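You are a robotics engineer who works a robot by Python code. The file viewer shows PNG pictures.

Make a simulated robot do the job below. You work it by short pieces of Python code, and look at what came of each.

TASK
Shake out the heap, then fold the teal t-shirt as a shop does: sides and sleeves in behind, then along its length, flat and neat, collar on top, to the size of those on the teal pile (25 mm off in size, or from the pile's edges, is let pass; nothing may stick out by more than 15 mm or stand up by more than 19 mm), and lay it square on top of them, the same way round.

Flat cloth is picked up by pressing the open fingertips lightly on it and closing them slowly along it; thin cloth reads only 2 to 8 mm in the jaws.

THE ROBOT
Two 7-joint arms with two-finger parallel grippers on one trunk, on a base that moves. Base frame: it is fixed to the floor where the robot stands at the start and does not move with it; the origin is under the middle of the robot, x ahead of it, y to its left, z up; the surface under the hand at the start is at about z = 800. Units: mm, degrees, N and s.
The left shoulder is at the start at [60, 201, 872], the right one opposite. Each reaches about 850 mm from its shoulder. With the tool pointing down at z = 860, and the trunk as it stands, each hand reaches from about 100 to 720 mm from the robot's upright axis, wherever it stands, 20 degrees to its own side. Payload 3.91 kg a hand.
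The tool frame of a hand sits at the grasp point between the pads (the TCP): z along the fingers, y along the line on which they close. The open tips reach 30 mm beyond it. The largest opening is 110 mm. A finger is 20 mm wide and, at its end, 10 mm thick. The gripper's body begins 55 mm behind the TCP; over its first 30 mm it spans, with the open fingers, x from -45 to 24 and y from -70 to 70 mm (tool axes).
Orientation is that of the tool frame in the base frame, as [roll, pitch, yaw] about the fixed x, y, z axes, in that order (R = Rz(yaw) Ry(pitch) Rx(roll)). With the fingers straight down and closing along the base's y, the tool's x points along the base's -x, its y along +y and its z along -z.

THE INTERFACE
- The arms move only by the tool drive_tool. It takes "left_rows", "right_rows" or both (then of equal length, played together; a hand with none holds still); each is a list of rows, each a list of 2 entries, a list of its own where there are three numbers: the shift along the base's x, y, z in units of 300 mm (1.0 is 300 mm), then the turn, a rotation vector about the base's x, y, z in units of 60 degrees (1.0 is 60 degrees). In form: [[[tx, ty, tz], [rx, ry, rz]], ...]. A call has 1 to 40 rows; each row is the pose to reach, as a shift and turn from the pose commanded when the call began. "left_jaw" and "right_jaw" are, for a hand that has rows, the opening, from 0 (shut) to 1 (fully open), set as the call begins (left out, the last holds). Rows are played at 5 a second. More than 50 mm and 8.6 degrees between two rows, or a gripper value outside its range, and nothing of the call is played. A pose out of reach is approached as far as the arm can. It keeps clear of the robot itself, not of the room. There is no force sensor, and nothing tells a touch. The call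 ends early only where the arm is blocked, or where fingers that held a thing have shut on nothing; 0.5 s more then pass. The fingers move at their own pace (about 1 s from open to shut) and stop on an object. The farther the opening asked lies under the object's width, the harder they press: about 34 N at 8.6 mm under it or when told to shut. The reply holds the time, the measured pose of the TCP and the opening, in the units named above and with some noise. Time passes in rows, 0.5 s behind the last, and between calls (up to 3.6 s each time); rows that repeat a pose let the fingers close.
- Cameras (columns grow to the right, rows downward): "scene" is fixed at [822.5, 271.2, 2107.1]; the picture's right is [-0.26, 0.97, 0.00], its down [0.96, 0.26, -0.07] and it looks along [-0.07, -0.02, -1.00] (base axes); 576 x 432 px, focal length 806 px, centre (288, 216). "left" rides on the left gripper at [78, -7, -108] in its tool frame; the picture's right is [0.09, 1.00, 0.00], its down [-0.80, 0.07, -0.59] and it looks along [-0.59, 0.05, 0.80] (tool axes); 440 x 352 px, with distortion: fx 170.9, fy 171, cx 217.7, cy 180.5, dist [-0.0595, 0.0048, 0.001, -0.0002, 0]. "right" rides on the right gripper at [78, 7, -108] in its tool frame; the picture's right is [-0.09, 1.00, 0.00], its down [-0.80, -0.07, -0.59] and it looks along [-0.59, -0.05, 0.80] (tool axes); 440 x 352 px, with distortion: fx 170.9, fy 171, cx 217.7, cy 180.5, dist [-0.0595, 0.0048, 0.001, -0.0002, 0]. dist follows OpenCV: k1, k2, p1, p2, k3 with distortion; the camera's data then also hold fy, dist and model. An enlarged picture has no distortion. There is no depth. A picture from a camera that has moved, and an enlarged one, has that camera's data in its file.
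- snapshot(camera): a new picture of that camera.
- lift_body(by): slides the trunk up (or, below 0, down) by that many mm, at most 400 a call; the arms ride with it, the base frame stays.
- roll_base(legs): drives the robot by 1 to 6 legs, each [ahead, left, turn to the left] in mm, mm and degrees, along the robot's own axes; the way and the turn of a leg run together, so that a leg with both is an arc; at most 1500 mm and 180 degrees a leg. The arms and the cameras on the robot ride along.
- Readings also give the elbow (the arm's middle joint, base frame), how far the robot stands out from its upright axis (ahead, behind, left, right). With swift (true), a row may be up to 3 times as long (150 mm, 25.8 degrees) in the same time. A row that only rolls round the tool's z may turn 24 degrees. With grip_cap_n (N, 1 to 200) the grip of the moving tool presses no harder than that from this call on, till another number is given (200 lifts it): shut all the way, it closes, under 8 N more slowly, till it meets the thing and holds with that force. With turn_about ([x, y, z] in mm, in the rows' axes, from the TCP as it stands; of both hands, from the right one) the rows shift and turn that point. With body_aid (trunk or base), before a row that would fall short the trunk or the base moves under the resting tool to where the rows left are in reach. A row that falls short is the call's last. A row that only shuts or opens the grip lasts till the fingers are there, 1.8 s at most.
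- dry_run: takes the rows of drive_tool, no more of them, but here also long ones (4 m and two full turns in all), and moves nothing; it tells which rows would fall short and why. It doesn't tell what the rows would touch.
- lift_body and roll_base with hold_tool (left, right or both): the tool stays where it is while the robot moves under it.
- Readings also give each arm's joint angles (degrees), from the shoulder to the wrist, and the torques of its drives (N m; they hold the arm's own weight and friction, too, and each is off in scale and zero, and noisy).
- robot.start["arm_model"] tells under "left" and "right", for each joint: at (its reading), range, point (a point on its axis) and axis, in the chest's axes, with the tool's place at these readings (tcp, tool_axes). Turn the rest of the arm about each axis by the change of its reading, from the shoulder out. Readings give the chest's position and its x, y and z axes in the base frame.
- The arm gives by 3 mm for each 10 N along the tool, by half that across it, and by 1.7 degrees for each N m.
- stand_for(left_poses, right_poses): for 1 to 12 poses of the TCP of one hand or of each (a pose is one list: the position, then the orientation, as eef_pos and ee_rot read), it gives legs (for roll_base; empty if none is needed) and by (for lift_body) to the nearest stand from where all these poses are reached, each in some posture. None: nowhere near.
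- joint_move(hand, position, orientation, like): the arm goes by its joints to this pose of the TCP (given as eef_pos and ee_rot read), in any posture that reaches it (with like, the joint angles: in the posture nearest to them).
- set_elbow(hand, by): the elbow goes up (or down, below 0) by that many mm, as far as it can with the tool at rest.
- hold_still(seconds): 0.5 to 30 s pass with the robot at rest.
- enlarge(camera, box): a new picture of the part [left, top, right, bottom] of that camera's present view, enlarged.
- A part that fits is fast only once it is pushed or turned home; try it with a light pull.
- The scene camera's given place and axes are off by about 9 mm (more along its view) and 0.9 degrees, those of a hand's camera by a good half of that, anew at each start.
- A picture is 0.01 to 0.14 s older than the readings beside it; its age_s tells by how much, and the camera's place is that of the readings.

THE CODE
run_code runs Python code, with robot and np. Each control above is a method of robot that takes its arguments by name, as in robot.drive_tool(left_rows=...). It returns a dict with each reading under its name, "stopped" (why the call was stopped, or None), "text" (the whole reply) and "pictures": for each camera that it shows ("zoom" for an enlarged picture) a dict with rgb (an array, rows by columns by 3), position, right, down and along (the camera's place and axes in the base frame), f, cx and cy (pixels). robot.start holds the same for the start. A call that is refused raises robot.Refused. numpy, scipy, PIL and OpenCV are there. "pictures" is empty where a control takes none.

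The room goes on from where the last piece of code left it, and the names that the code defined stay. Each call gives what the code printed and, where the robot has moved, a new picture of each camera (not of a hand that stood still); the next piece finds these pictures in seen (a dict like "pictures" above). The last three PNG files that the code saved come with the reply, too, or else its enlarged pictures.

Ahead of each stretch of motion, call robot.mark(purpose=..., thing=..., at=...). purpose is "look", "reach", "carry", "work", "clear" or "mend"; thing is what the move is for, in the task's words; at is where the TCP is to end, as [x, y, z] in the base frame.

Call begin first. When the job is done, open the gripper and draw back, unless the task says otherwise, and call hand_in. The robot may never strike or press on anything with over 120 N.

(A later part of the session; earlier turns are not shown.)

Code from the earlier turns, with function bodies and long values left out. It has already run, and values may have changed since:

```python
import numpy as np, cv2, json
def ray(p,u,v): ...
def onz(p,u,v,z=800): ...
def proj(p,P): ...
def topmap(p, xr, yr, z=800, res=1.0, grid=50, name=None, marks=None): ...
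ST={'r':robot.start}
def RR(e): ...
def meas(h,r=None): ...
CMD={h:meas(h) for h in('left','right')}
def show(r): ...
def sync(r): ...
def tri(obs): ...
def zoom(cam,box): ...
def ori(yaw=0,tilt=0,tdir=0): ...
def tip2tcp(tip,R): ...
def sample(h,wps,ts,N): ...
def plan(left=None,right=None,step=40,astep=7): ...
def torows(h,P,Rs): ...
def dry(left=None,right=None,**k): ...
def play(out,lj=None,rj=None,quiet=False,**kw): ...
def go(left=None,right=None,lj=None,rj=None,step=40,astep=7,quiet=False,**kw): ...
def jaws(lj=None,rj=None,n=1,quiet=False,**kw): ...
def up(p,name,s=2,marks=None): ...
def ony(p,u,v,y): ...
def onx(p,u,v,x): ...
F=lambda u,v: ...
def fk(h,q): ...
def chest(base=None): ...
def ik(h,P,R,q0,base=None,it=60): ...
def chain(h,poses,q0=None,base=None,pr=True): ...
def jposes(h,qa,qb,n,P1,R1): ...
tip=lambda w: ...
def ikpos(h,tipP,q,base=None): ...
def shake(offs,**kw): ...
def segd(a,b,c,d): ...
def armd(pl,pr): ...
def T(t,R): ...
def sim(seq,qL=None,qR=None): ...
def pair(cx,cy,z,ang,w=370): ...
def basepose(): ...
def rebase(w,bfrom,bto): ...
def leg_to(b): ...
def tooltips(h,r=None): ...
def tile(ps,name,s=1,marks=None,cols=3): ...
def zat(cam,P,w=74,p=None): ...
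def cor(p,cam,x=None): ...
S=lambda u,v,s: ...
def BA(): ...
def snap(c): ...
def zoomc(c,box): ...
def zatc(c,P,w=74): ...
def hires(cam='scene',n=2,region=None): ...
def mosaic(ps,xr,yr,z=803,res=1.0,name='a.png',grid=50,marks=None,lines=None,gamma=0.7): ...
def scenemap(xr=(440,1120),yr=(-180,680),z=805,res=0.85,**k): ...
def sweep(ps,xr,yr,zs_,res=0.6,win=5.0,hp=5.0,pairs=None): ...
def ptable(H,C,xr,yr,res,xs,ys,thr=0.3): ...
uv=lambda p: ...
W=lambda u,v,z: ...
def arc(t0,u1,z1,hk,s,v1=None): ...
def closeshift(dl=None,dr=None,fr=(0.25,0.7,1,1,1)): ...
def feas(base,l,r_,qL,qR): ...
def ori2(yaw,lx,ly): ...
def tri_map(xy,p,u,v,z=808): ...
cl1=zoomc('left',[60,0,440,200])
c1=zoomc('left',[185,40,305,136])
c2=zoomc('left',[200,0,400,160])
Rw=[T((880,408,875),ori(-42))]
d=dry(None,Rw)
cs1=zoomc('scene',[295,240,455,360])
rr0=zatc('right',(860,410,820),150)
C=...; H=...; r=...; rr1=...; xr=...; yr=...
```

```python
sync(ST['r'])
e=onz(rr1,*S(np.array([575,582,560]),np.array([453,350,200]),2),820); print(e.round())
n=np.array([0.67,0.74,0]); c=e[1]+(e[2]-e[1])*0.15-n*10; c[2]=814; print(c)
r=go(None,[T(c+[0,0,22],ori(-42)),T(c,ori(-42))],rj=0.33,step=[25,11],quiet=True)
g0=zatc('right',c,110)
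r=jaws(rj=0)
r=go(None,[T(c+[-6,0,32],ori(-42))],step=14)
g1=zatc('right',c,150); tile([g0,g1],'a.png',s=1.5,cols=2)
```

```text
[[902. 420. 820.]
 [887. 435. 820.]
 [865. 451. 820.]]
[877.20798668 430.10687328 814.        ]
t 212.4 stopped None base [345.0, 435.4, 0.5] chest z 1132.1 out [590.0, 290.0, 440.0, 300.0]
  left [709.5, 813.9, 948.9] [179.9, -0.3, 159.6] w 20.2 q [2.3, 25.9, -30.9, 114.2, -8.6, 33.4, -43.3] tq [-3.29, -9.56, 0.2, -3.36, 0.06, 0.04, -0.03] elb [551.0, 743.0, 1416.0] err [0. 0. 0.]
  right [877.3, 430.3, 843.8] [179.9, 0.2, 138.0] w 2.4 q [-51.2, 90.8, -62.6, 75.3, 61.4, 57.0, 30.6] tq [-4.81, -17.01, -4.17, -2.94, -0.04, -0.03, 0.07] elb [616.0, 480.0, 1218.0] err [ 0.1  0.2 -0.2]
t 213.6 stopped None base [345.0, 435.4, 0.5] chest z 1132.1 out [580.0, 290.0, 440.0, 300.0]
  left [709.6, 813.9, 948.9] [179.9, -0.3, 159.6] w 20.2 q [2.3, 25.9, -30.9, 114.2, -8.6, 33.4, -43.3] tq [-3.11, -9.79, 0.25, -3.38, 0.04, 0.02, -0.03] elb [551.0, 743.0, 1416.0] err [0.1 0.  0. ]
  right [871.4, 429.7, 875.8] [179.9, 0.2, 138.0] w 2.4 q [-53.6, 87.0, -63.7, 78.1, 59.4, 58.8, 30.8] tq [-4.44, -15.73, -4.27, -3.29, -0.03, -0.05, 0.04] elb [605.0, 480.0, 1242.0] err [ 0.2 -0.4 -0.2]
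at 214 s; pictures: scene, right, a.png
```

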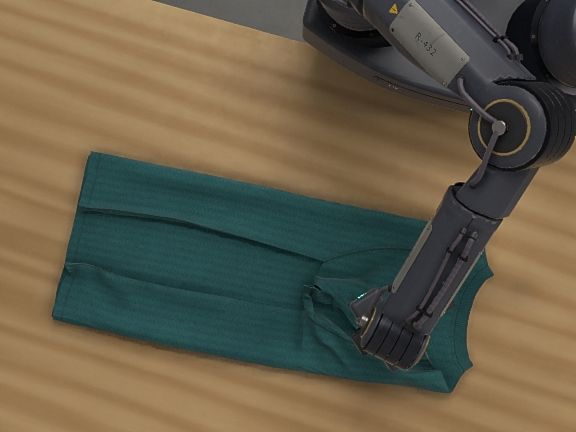

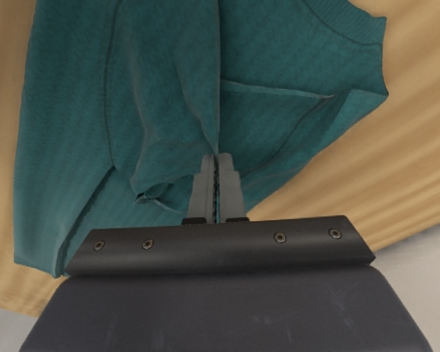

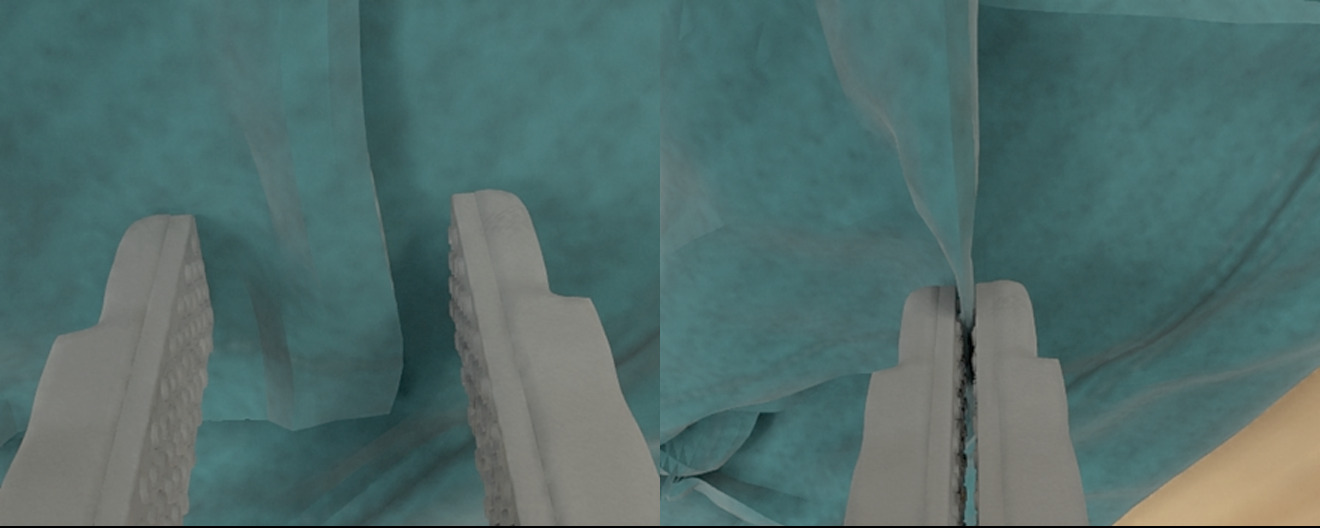

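```python
Rw=[T((810,432,915),ori(-35)),T((710,436,955),ori(-20,10,60)),T((612,432,935),ori(-5,18,70))]
Lw=[T((760,760,940),ori(-55)),T((830,620,940),ori(-100)),T((825,470,900),ori(-140,5,200))]
d=dry(Lw,Rw)
if 'every row' in d['text']:
    robot.mark(purpose='mend',thing="the t-shirt's near sleeve, held up",at=Rw[-1][0].round().tolist())
    r=go(Lw,Rw,lj=0.35,step=30)
    c1=zatc('left',(810,410,815),190); up(c1,'a.png',2)
```

```text
18 rows: every row is in reach
t 218.4 stopped None base [345.0, 435.4, 0.5] chest z 1132.2 out [570.0, 290.0, 290.0, 290.0]
  left [827.0, 471.0, 930.8] [-178.3, 4.8, 40.1] w 38.2 q [-15.4, 54.3, 5.2, 88.7, -26.0, 51.0, -101.7] tq [-5.04, -15.16, 2.38, -3.91, 0.12, 0.09, -0.04] elb [668.0, 633.0, 1343.0] err [-0.5  0.1  0.9]
  right [609.5, 424.2, 962.6] [162.6, 4.7, 174.2] w 2.4 q [-83.2, 47.8, -53.6, 139.7, 83.3, 30.2, -35.2] tq [-1.2, -7.2, -1.17, -2.81, 0.17, 0.08, 0.01] elb [435.0, 386.0, 1431.0] err [ 0.7  0.9 -0.9]
at 219 s; pictures: scene, right, left, a.png
```

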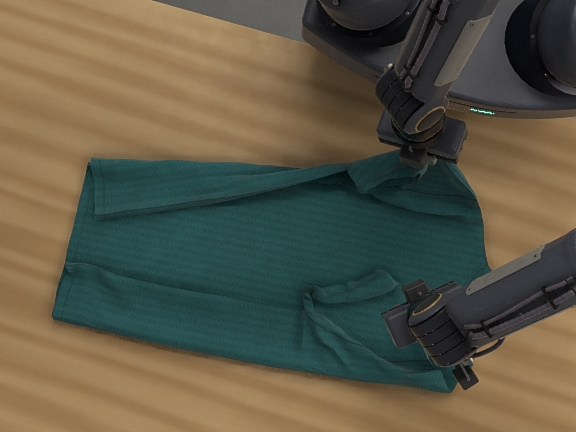

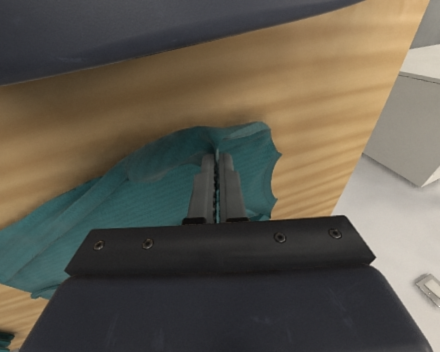

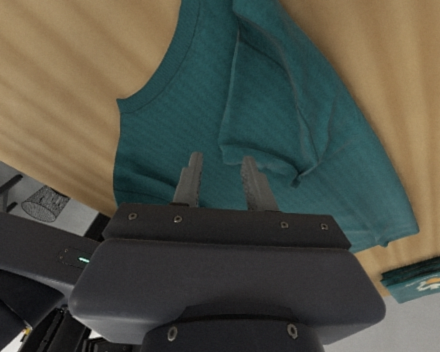

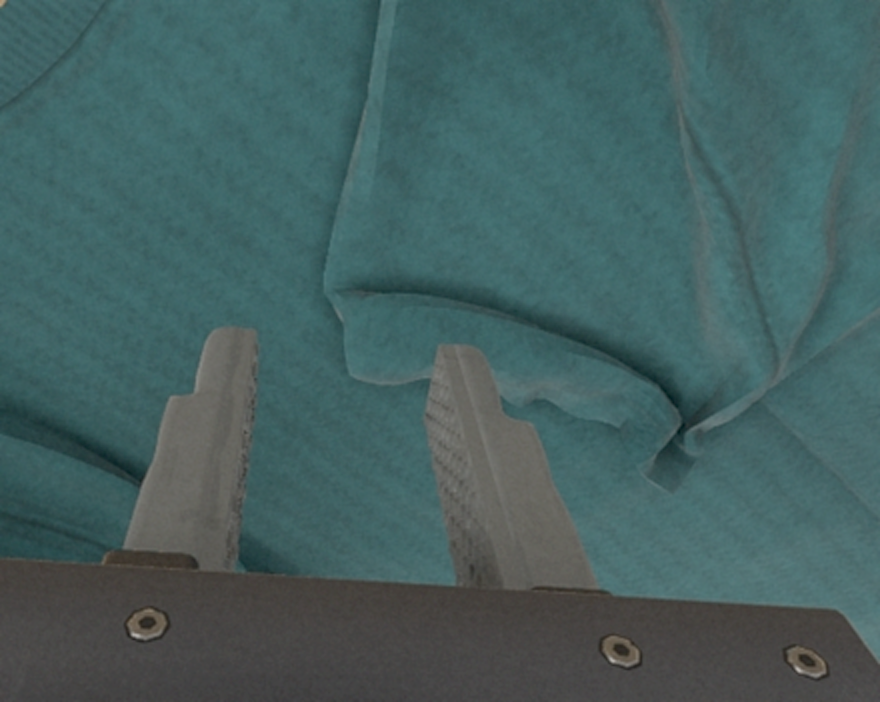

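```python
sync(ST['r'])
cs1=zoomc('scene',[290,245,410,335]); up(cs1,'a.png',1.6); c2=zatc('left',(815,410,815),110); up(c2,'b.png',2)
xr,yr=(760,890),(310,500)
H,C=sweep([c2,cs1],xr,yr,np.arange(798,850,1.0),win=3.5)
ptable(H,C,xr,yr,0.6,range(880,765,-7),range(480,315,-10),0.4)
m1=scenemap(xr=(560,1060),z=808,name='c.png',lines=[[W(139,0,0),W(139,670,0)],[W(-139,0,0),W(-139,670,0)]])
```

```text
x\y    480   470   460   450   440   430   420   410   400   390   380   370   360   350   340   330   320
 880     .     .     .   837   826   812   811   810   810   810   809     .     .     .     .     .     .
 873     .     .   849   831   822   812   811   810   811   810   810   809     .   816   802     .     .
 866     .   849   849     .   798   812   811   810   810   810   809   810   813   816   812   798   798
 859   849   849     .     .     .   812   811   810   811   811   811   813   818   818   814   806     .
 852   846     .   805     .     .   812   810   810   813   813   813   818   818   818   813   822   820
 845     .   808   820   808   827   812   810   812   813   815   821   820   836   818   812   827     .
 838   810   809     .   806   812   812   811   816   816   824   832   837   815   814   812   832   834
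 831   799   838     .   837   812   813   817   817   812   834   832   807   810   814   814   834   834
 824     .   839   835   812   813   819     .   799   798   833   818   816   809     .   830   806   805
 817     .     .   812   816   818   820   826   798   798     .   812     .   810   805   805   806   805
 810     .     .   814   816   820   825   828   845     .     .   800   798     .     .   805   806   805
 803     .     .   839   815     .   828   829   809     .     .     .   828     .     .   849   843   805
 796     .     .   847   806   802   828   801   813   811     .     .   808     .     .   827     .     .
 789     .     .   833   804   846   828   826   818   828     .   798   822   837     .   821     .     .
 782     .     .     .   827   827   806   848     .   827   827   847   847   802     .     .     .   818
 775     .     .     .   802   826   826   825   845   826   804   843     .   799   838   830   823   817
 768     .     .     .   799   842   824   823   804   842   822   822   841   840   834   829   822     .
at 219 s; pictures: a.png, b.png, c.png
```

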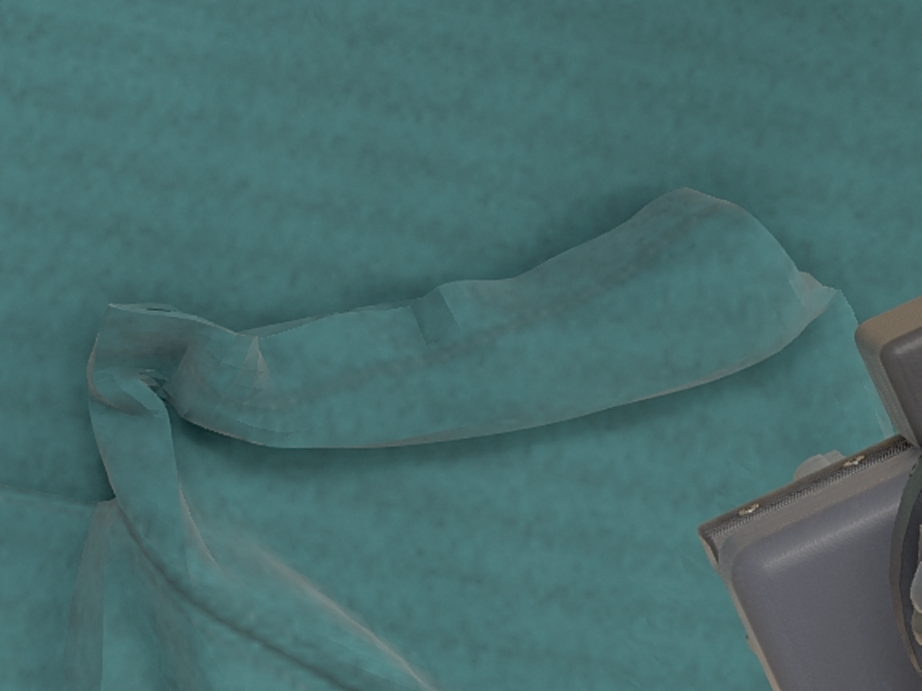

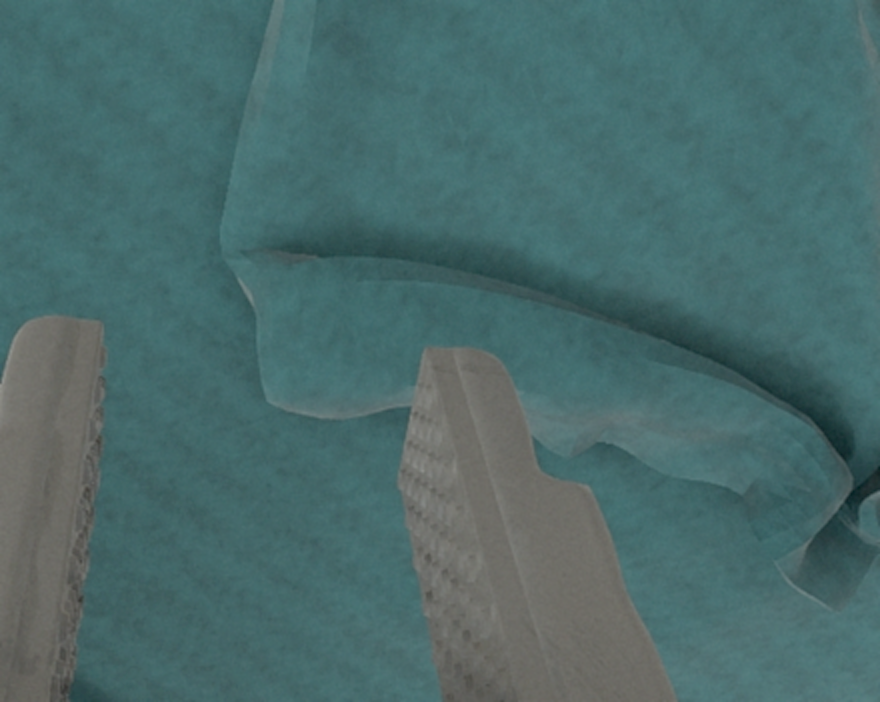

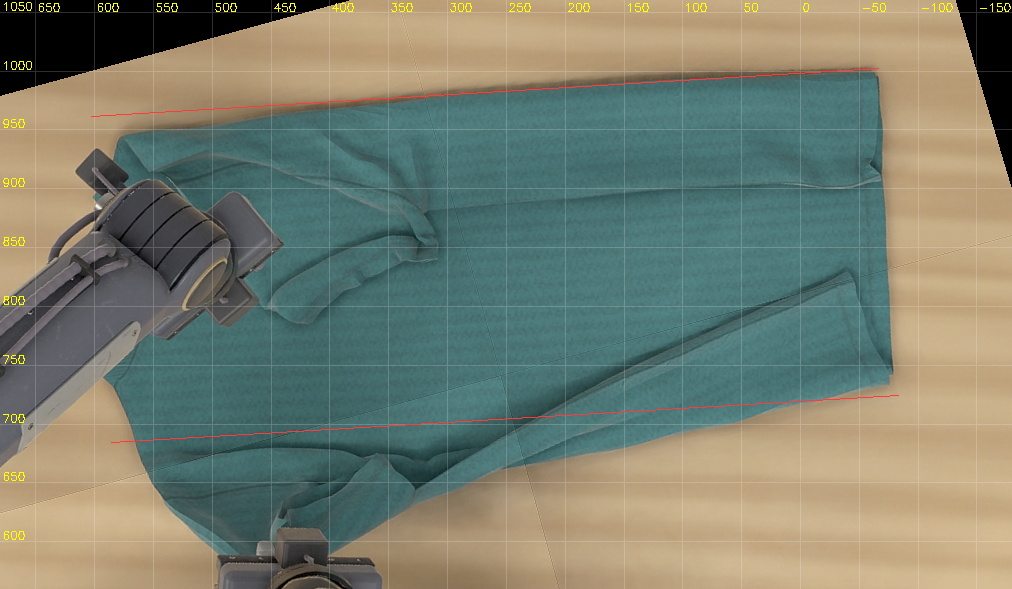

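```python
c=np.array([796.,429,815])
Lw=[T(c+[3,3,28],ori(-122)),T(c,ori(-120))]
d=dry(Lw,step=[30,11])
if 'every row' in d['text']:
    robot.mark(purpose='mend',thing="the t-shirt's far sleeve",at=(c+[0,0,30]).tolist())
    r=go(Lw,lj=0.26,step=[30,11],quiet=True)
    g0=zatc('left',c,110)
    r=jaws(lj=0)
    r=go([T(c+[-10,2,38],ori(-122))],step=14)
    g1=zatc('left',c+[15,0,0],170); tile([g0,g1],'a.png',s=1.5,cols=2)
```

```text
6 rows: every row is in reach
t 220.9 stopped None base [345.0, 435.4, 0.5] chest z 1132.2 out [510.0, 290.0, 300.0, 290.0]
  left [795.9, 429.2, 844.3] [-180.0, -0.1, 59.9] w 2.4 q [-26.7, 65.4, -4.9, 93.0, -26.1, 32.9, -72.8] tq [-4.69, -15.23, 1.35, -3.02, 0.05, 0.09, -0.04] elb [679.0, 553.0, 1312.0] err [-0.1  0.2 -0.7]
  right [609.3, 423.9, 962.7] [162.6, 4.7, 174.2] w 2.4 q [-83.2, 47.8, -53.6, 139.7, 83.3, 30.2, -35.2] tq [-1.25, -7.12, -1.15, -3.07, 0.05, 0.14, 0.04] elb [435.0, 386.0, 1431.0] err [-0.2 -0.3  0.1]
t 221.9 stopped None base [345.0, 435.4, 0.5] chest z 1132.2 out [500.0, 290.0, 300.0, 290.0]
  left [786.2, 430.7, 882.8] [179.9, 0.0, 58.2] w 2.4 q [-27.7, 59.2, -3.6, 96.6, -26.2, 35.9, -73.7] tq [-4.47, -14.26, 1.68, -3.72, 0.12, 0.11, -0.07] elb [661.0, 567.0, 1341.0] err [ 0.2 -0.3 -0.2]
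  right [609.3, 424.0, 962.7] [162.6, 4.7, 174.2] w 2.4 q [-83.2, 47.8, -53.6, 139.7, 83.3, 30.2, -35.2] tq [-1.12, -7.07, -1.11, -3.14, -0.01, 0.14, 0.09] elb [435.0, 386.0, 1431.0] err [-0.2 -0.2  0.1]
at 222 s; pictures: scene, left, a.png
```

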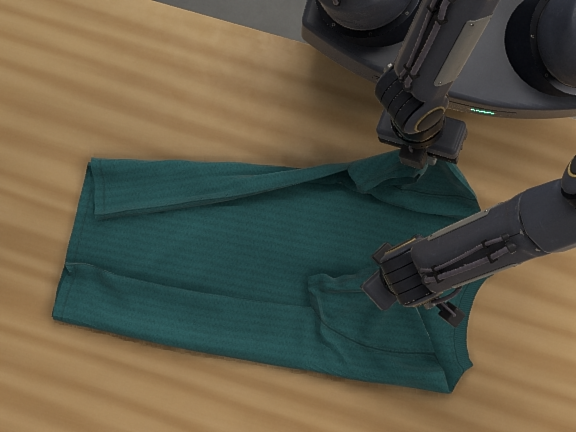

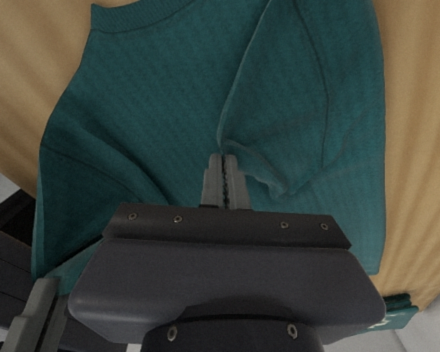

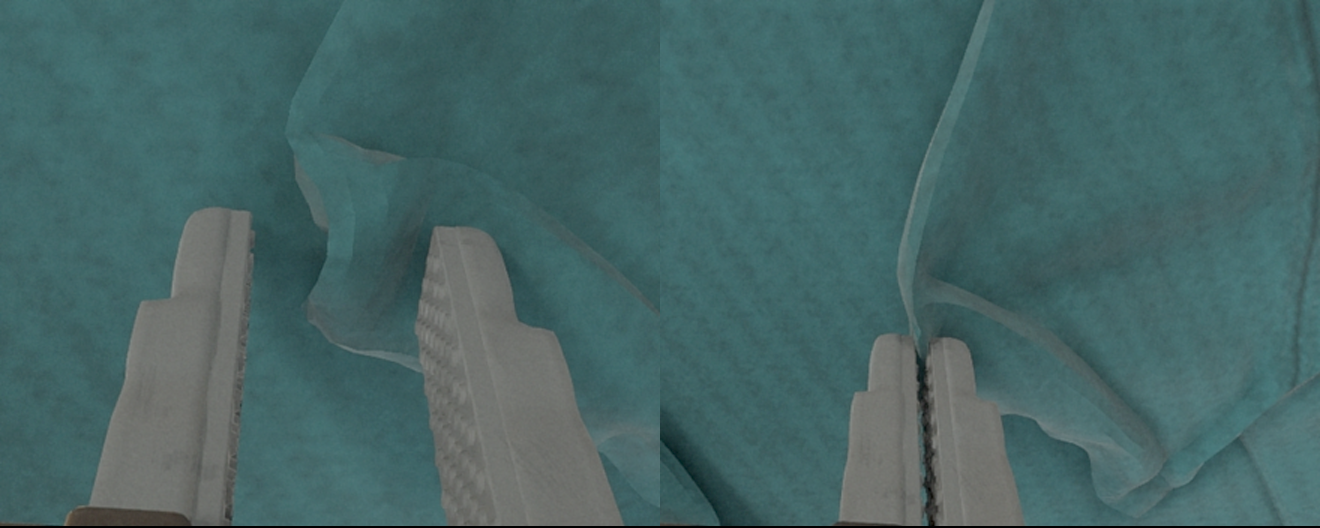

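```python
Lw=[T(W(40,160,930),ori(-110,3,0)),T(W(150,156,965),ori(-85,12,-10)),T(W(270,152,920),ori(-55,28,-12)),T(W(342,150,838),ori(-35,42,-12))]
d=dry(Lw,step=32)
if 'every row' in d['text']:
    robot.mark(purpose='mend',thing="the t-shirt's far sleeve",at=Lw[-1][0].round().tolist())
    r=go(Lw,step=32)
    m1=scenemap(xr=(560,1160),z=808,lines=[[W(139,0,0),W(139,670,0)],[W(-139,0,0),W(-139,670,0)]])
```

```text
16 rows: every row is in reach
t 225.9 stopped None base [345.0, 435.4, 0.5] chest z 1132.2 out [840.0, 290.0, 290.0, 290.0]
  left [1154.3, 468.7, 860.0] [160.4, 38.0, 138.1] w 2.4 q [-10.9, 95.1, -14.6, 20.0, -7.8, 26.8, -20.0] tq [-6.9, -21.03, -0.2, -6.74, -0.05, -0.71, -0.04] elb [735.0, 565.0, 1126.0] err [ 0.6 -0.3 -0.3]
  right [609.1, 424.1, 962.8] [162.6, 4.7, 174.2] w 2.4 q [-83.4, 47.8, -53.6, 139.8, 83.4, 30.1, -35.3] tq [-0.76, -6.79, -1.05, -2.97, 0.07, 0.16, 0.05] elb [434.0, 386.0, 1431.0] err [-0.4 -0.1  0.2]
at 226 s; pictures: scene, left, a.png
```

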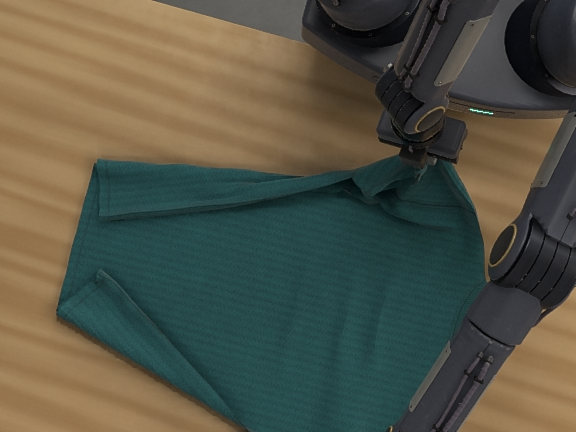

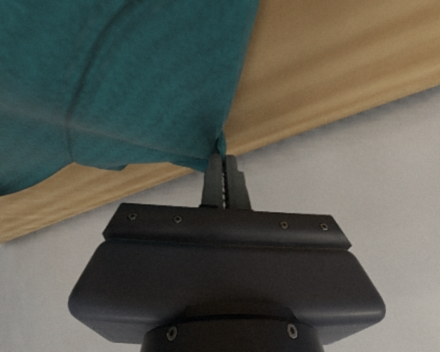

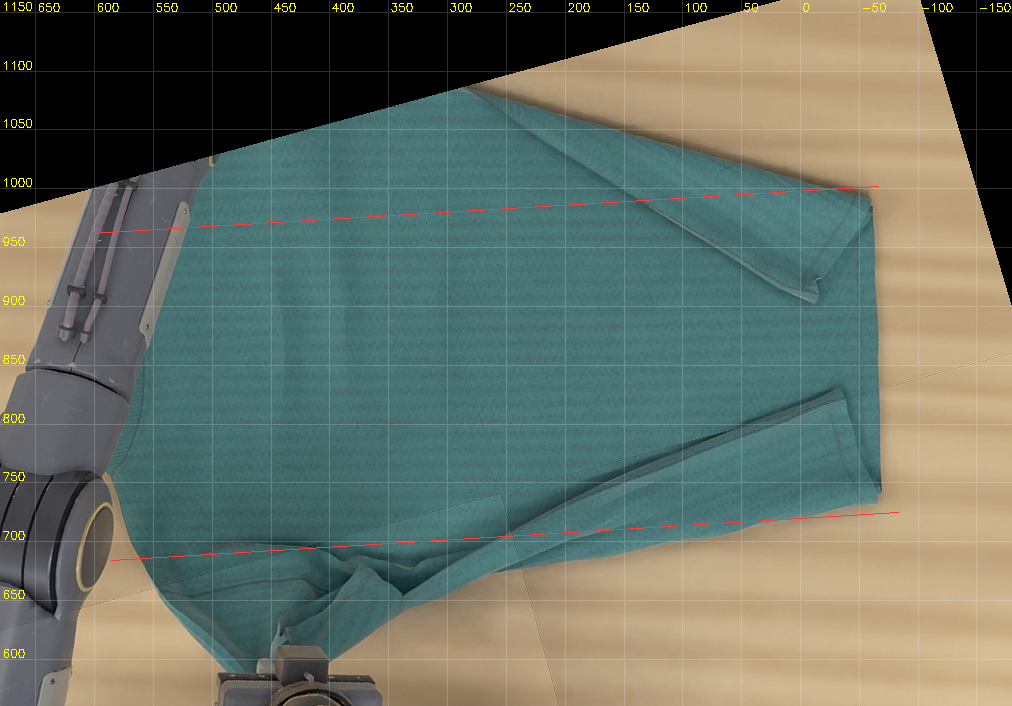

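```python
sync(ST['r'])
x=mosaic([snap('right')]+hires('right',2,(150,100,330,244)),(600,1000),(300,700),z=804,res=0.55,name='a.png')
x=mosaic([snap('left')]+hires('left',2,(0,0,300,240)),(950,1260),(250,620),z=806,res=0.55,name='b.png')
x=mosaic([zoomc('scene',[440,200,540,300])],(700,860),(500,660),z=804,res=0.25,name='c.png',grid=20)
```

```text
at 226 s; pictures: a.png, b.png, c.png
```

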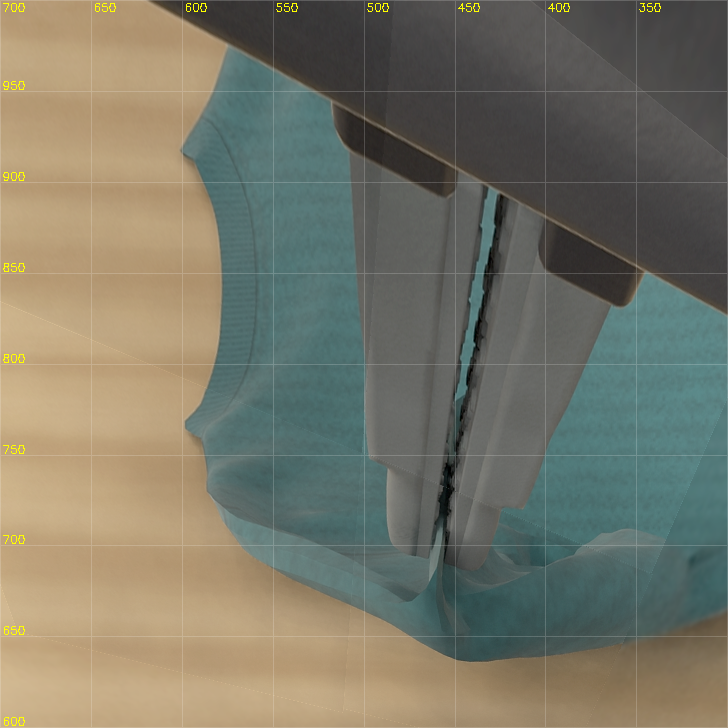

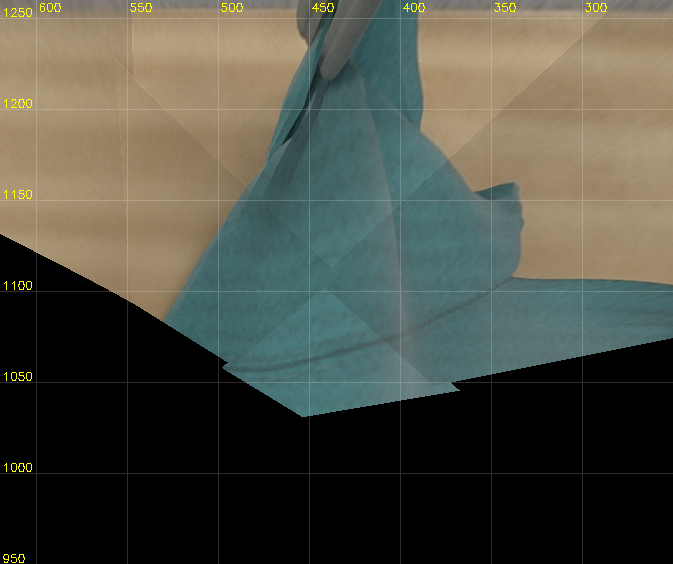

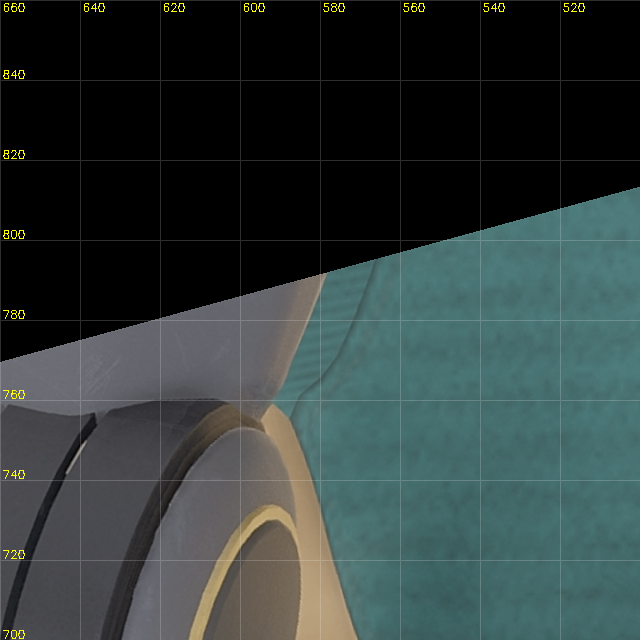

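```python
O=np.array([842.,595.]); U=np.array([0.9994,0.035]); V=np.array([0.035,-0.9994])
LN=lambda:[[W(139,0,0),W(139,670,0)],[W(-139,0,0),W(-139,670,0)]]
print(uv(tip(CMD['left'])))
Lw=[T(W(305,141,853),ori(-47,38,-12)),T(W(230,143,857),ori(-75,28,-15)),T(W(130,146,860),ori(-105,18,-30)),T(W(60,149,858),ori(-122,16,-55)),T(W(8,151,845),ori(-135,17,-70)),T(W(-16,152,826),ori(-140,18,-75))]
d=dry(Lw,step=25)
if 'every row' in d['text']:
    robot.mark(purpose='mend',thing="fold the t-shirt's far sleeve in again",at=Lw[-1][0].round().tolist())
    r=go(Lw,step=25)
    m1=scenemap(xr=(560,1100),z=808,lines=LN())
    x=mosaic([snap('left')]+hires('left',2,(0,0,440,240)),(700,1060),(230,640),z=810,res=0.55,name='b.png',lines=LN())
    x=mosaic([snap('right')]+hires('right',2,(100,100,340,244)),(700,1060),(230,640),z=810,res=0.55,name='c.png',lines=LN())
```

```text
[327.2073077  141.97038709]
17 rows: every row is in reach
t 230.2 stopped None base [345.1, 435.4, 0.5] chest z 1132.9 out [560.0, 290.0, 300.0, 290.0]
  left [828.6, 452.5, 854.6] [163.5, 7.6, 39.1] w 2.3 q [-4.9, 60.7, 9.4, 96.9, -32.6, 21.6, -101.4] tq [-5.71, -14.72, 2.81, -2.4, 0.16, -0.19, -0.04] elb [697.0, 667.0, 1297.0] err [-0.3  1.   0.1]
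  right [609.4, 424.3, 962.7] [162.6, 4.7, 174.2] w 2.4 q [-83.1, 47.9, -53.5, 139.7, 83.7, 30.2, -35.6] tq [-1.21, -7.17, -1.01, -2.8, 0.14, 0.11, 0.01] elb [436.0, 386.0, 1431.0] err [ 0.3  0.2 -0.1]
at 231 s; pictures: scene, left, a.png, b.png, c.png
```

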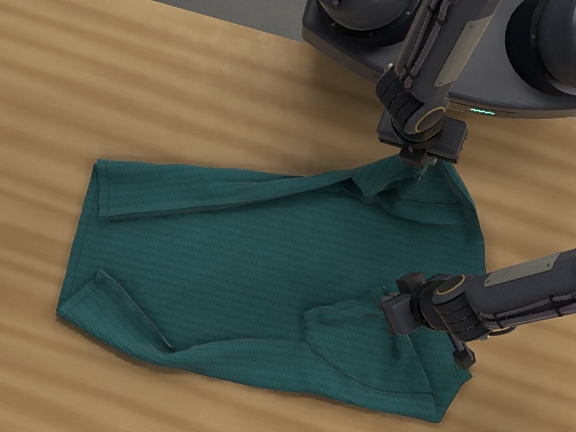

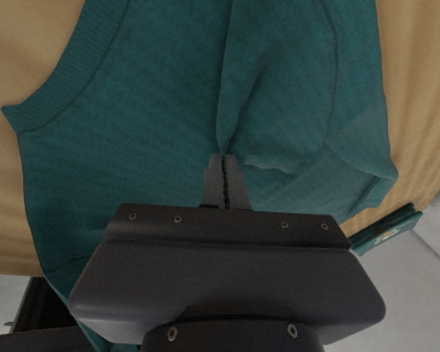

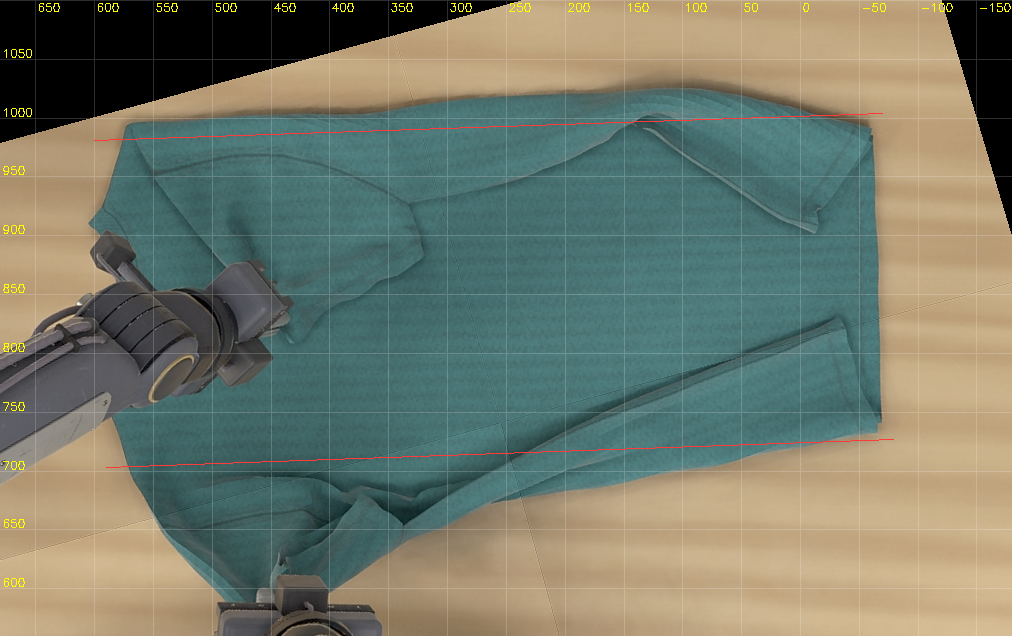

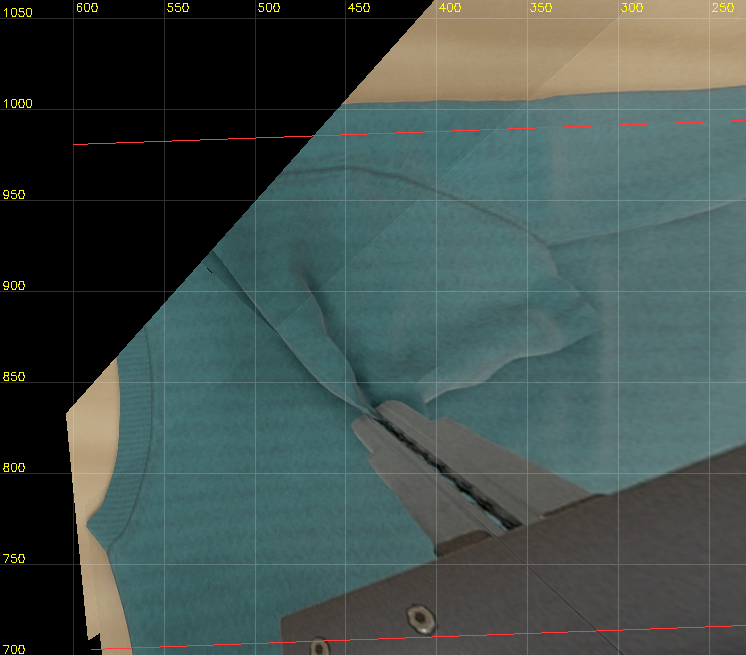

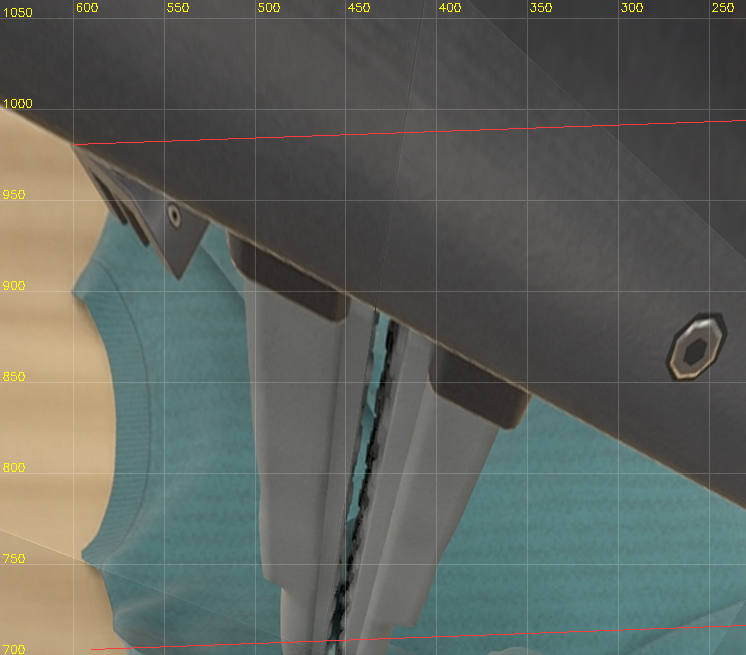

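```python
O=np.array([835.,597.]); U=np.array([0.999,0.044]); V=np.array([0.044,-0.999])
Lw=[T((790,440,826),ori(-140,18,-75))]
d=dry(Lw,step=14)
if 'every row' in d['text']:
    r=go(Lw,step=14)
    m1=scenemap(xr=(560,1100),z=808,lines=LN())
```

```text
3 rows: every row is in reach
t 231.5 stopped None base [345.0, 435.4, 0.5] chest z 1132.9 out [510.0, 290.0, 290.0, 290.0]
  left [786.8, 449.8, 854.8] [163.5, 7.5, 39.2] w 2.3 q [-9.3, 58.1, 5.4, 105.7, -33.7, 14.6, -96.4] tq [-4.34, -14.09, 2.8, -2.49, 0.09, -0.13, -0.1] elb [687.0, 652.0, 1317.0] err [-0.8  0.8  0.3]
  right [609.3, 424.2, 962.7] [162.6, 4.7, 174.2] w 2.4 q [-83.1, 47.9, -53.5, 139.7, 83.6, 30.2, -35.6] tq [-1.13, -7.15, -1.32, -3.02, 0.13, 0.13, -0.01] elb [436.0, 386.0, 1431.0] err [ 0.2  0.1 -0.1]
at 232 s; pictures: scene, left, a.png
```

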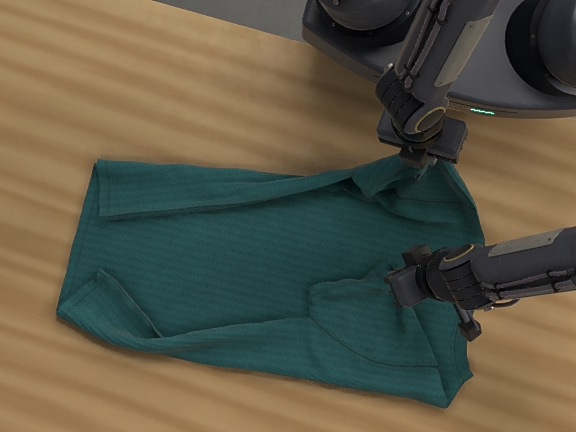

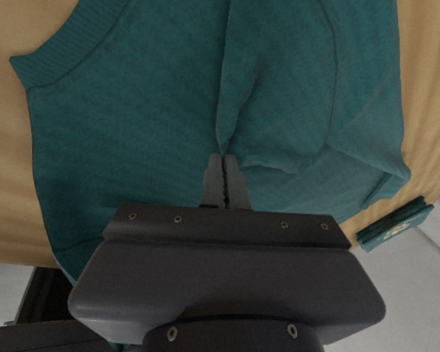

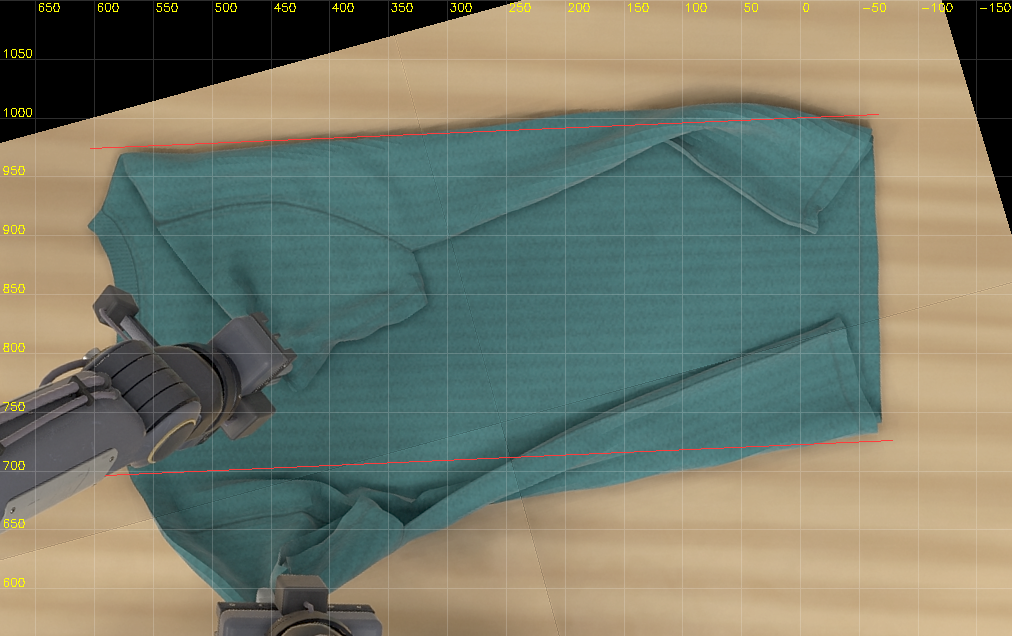

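```python
robot.mark(purpose='clear',thing="the t-shirt's far sleeve",at=[800,640,960])
pl=tip(CMD['left']); nl=np.array([-0.55,0.83,0])
r=go([T(pl+[0,0,-3],ori(-143,10,-70))]*2,lj=0.22,quiet=True)
Lw=[T(pl+nl*12+[0,0,-11],ori(-146,2,-70)),T(pl+nl*50+[0,0,-13],ori(-146)),T(pl+nl*62+[0,0,25],ori(-140)),T((850,600,930),ori(-90))]
r=go(Lw,step=[12,15,22,40],quiet=True)
Rw=[T((645,428,880),ori(10,8,60)),T((640,424,842),ori(28,3,60))]
d=dry(None,Rw)
if 'every row' in d['text']:
    robot.mark(purpose='mend',thing="the t-shirt's near sleeve, drawn out flat",at=[520,424,872])
    r=go(None,Rw,step=25,quiet=True)
    r=robot.roll_base(legs=[leg_to((230,435,0.5))]); sync(r); show(r)
    m1=scenemap(xr=(440,1060),z=808,lines=LN())
```

```text
6 rows: every row is in reach
t 238.7 stopped None base [232.6, 431.0, 0.6] chest z 1133.0 out [560.0, 290.0, 290.0, 290.0]
  left [738.4, 601.5, 958.6] [-179.8, 0.0, 90.1] w 24.3 q [-13.6, 44.1, -11.4, 93.1, -16.8, 46.5, -73.1] tq [-4.79, -13.67, 1.4, -4.49, 0.12, 0.14, -0.07] elb [519.0, 666.0, 1380.0] err [0. 0. 0.]
  right [527.3, 423.1, 871.5] [178.1, 2.1, -152.2] w 2.4 q [-73.2, 69.0, -43.9, 125.8, 76.6, 29.0, -56.8] tq [-2.22, -10.89, -2.13, -1.59, -0.17, 0.07, 0.09] elb [382.0, 473.0, 1351.0] err [0. 0. 0.]
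at 239 s; pictures: scene, right, left, a.png
```

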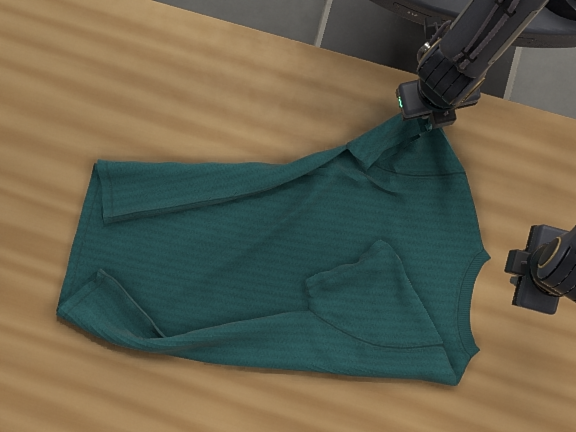

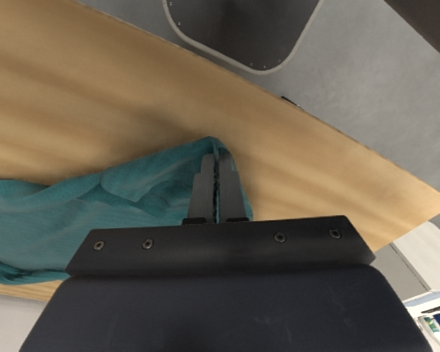

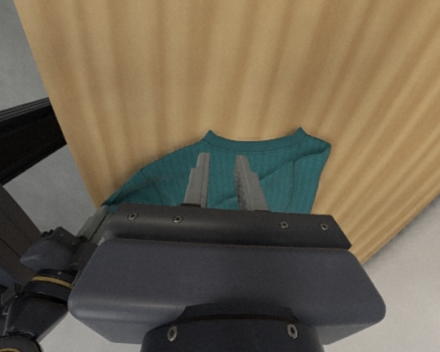

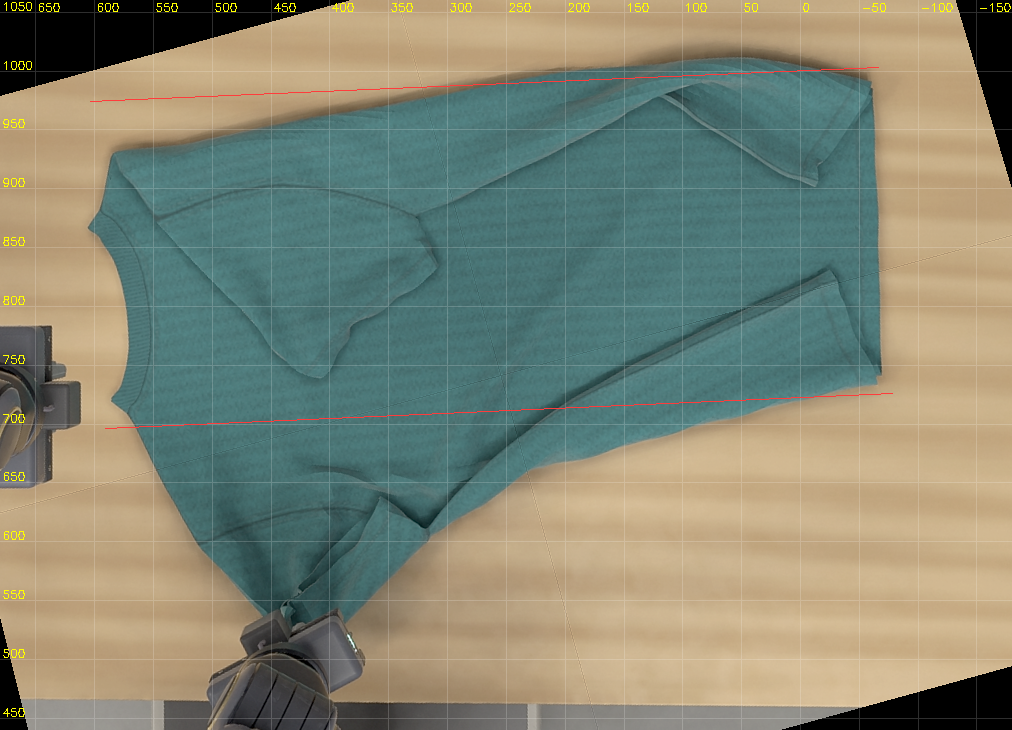

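```python
O=np.array([795.,595.]); U=np.array([0.9906,0.137]); V=np.array([0.137,-0.9906])
Rw=[T((545,420,865),ori(-20)),T((540,410,875),ori(-85)),T(W(-318,160,830),ori(-137))]
d=dry(None,Rw)
if 'every row' in d['text']:
    robot.mark(purpose='mend',thing="the t-shirt's twisted near sleeve",at=Rw[-1][0].round().tolist())
    r=go(None,Rw,step=20,astep=8)
    m1=scenemap(xr=(440,1060),z=808,lines=LN())
    g=zatc('right',tip(CMD['right'])+[30,0,-20],260); up(g,'b.png',2)
```

```text
24 rows: every row is in reach
t 243.6 stopped None base [232.4, 431.0, 0.6] chest z 1133.0 out [560.0, 290.0, 290.0, 290.0]
  left [736.1, 601.5, 959.7] [-179.9, 0.0, 90.1] w 24.3 q [-13.7, 44.0, -11.4, 93.2, -16.8, 46.5, -73.1] tq [-4.83, -13.53, 1.14, -4.31, 0.01, 0.01, -0.04] elb [518.0, 666.0, 1381.0] err [-2.3  0.   1.1]
  right [500.0, 392.6, 860.2] [179.9, 0.3, 43.1] w 2.4 q [-86.1, 86.1, -57.1, 130.9, 92.2, 49.0, 98.8] tq [-0.95, -10.99, -3.25, -0.26, 0.06, -0.09, 0.08] elb [314.0, 538.0, 1270.0] err [-1.9 -0.3  0.2]
at 244 s; pictures: scene, right, a.png, b.png
```

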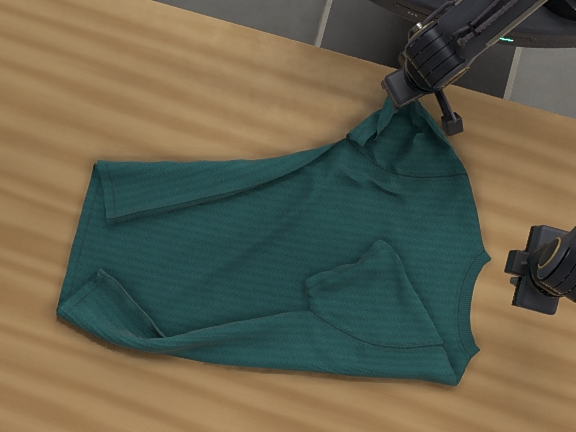

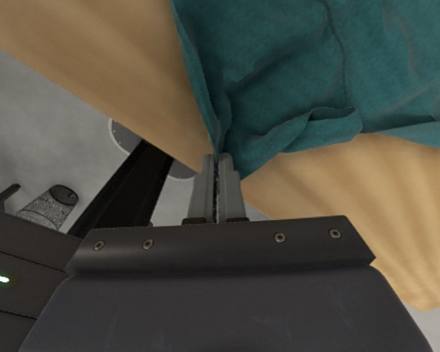

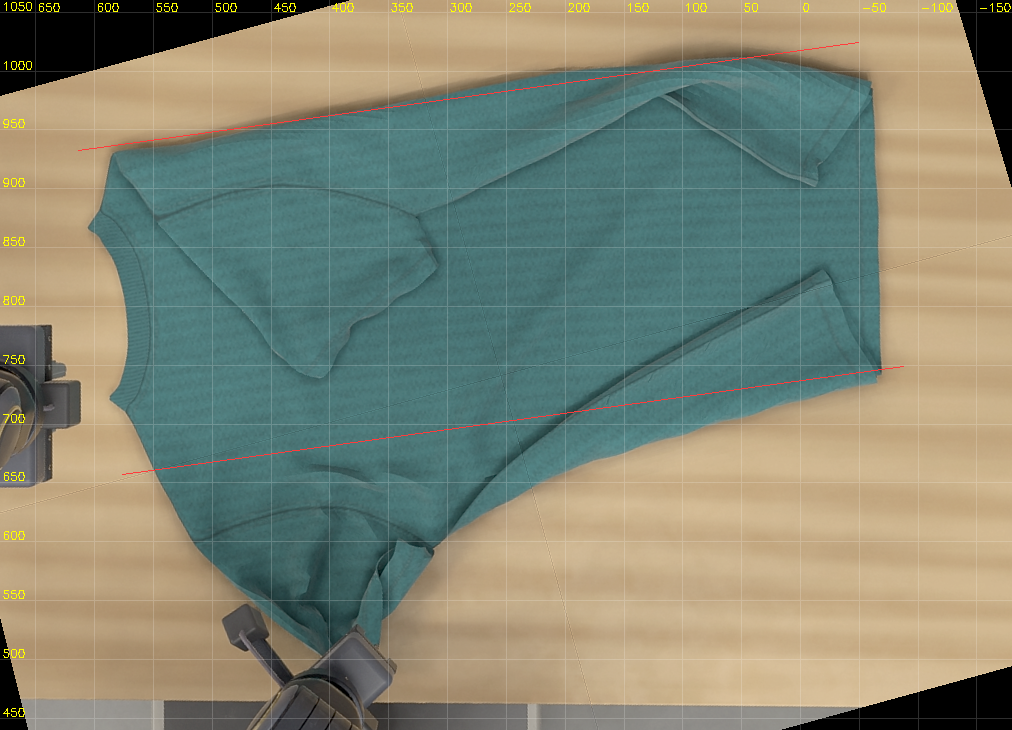

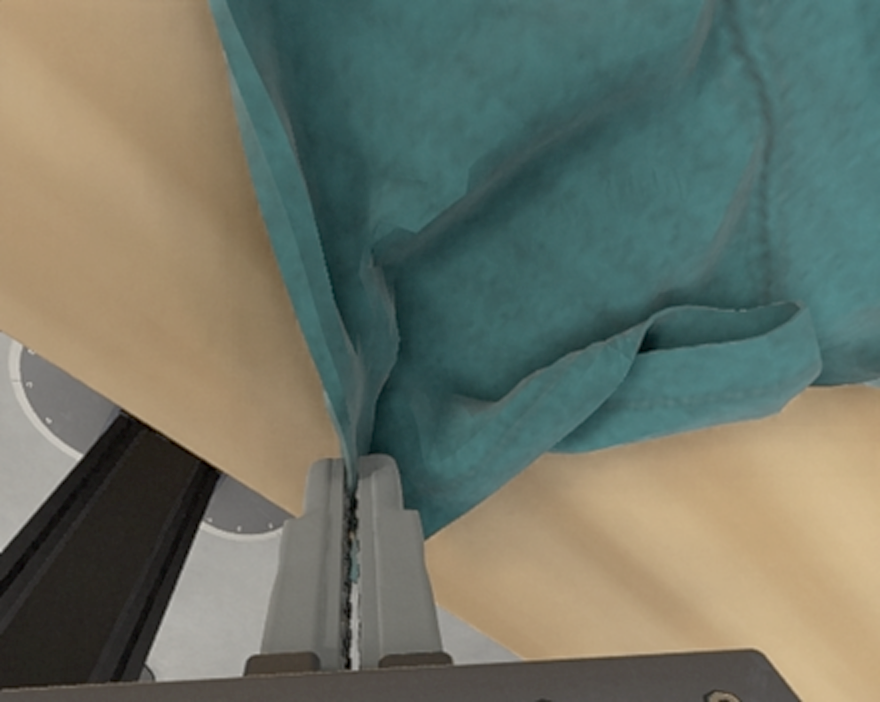

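```python
sync(ST['r'])
robot.mark(purpose='mend',thing="smooth the t-shirt's near cuff",at=[530,295,838])
pr_=tip(CMD['right']); n=np.array([-0.62,0.78,0])
r=go(None,[T(pr_+[-4,2,-18],ori(-137))],step=12,quiet=True)
r=jaws(rj=0.26,quiet=True)
Rw=[T(pr_+n*14+[-4,0,-22],ori(-137)),T(pr_+n*42+[-6,0,-23],ori(-137)),T(pr_+n*46+[0,0,15],ori(-125)),T((590,395,858),ori(-70)),T((612,372,830),ori(-42)),T((608,368,810),ori(-42)),T((570,332,808),ori(-42)),T((528,292,807),ori(-42)),T((525,280,850),ori(-35)),T((570,220,930),ori(0))]
d=dry(None,Rw)
if 'every row' in d['text']:
    r=go(None,Rw,step=[14,15,25,35,25,14,15,15,25,40],astep=8,quiet=True)
    robot.mark(purpose='reach',thing="the hem corner of the t-shirt's far flap",at=[905,-5,845])
    r=robot.roll_base(legs=[leg_to((228,175,0))]); sync(r); show(r)
    m1=scenemap(xr=(440,1060),z=808,lines=LN())
    x=mosaic([snap('left')]+hires('left',2,(0,0,440,240)),(430,800),(230,640),z=805,res=0.55,name='b.png',lines=LN())
```

```text
25 rows: right hand would fall short: row 2, 3, 4 (row 2: the arm would meet the robot's body; short by 14.0 mm and 4.0 degrees; another posture of the arm reaches the last pose; with body_aid the robot looks for a place from which the rows are in reach)
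at 247 s; pictures: scene, right
```

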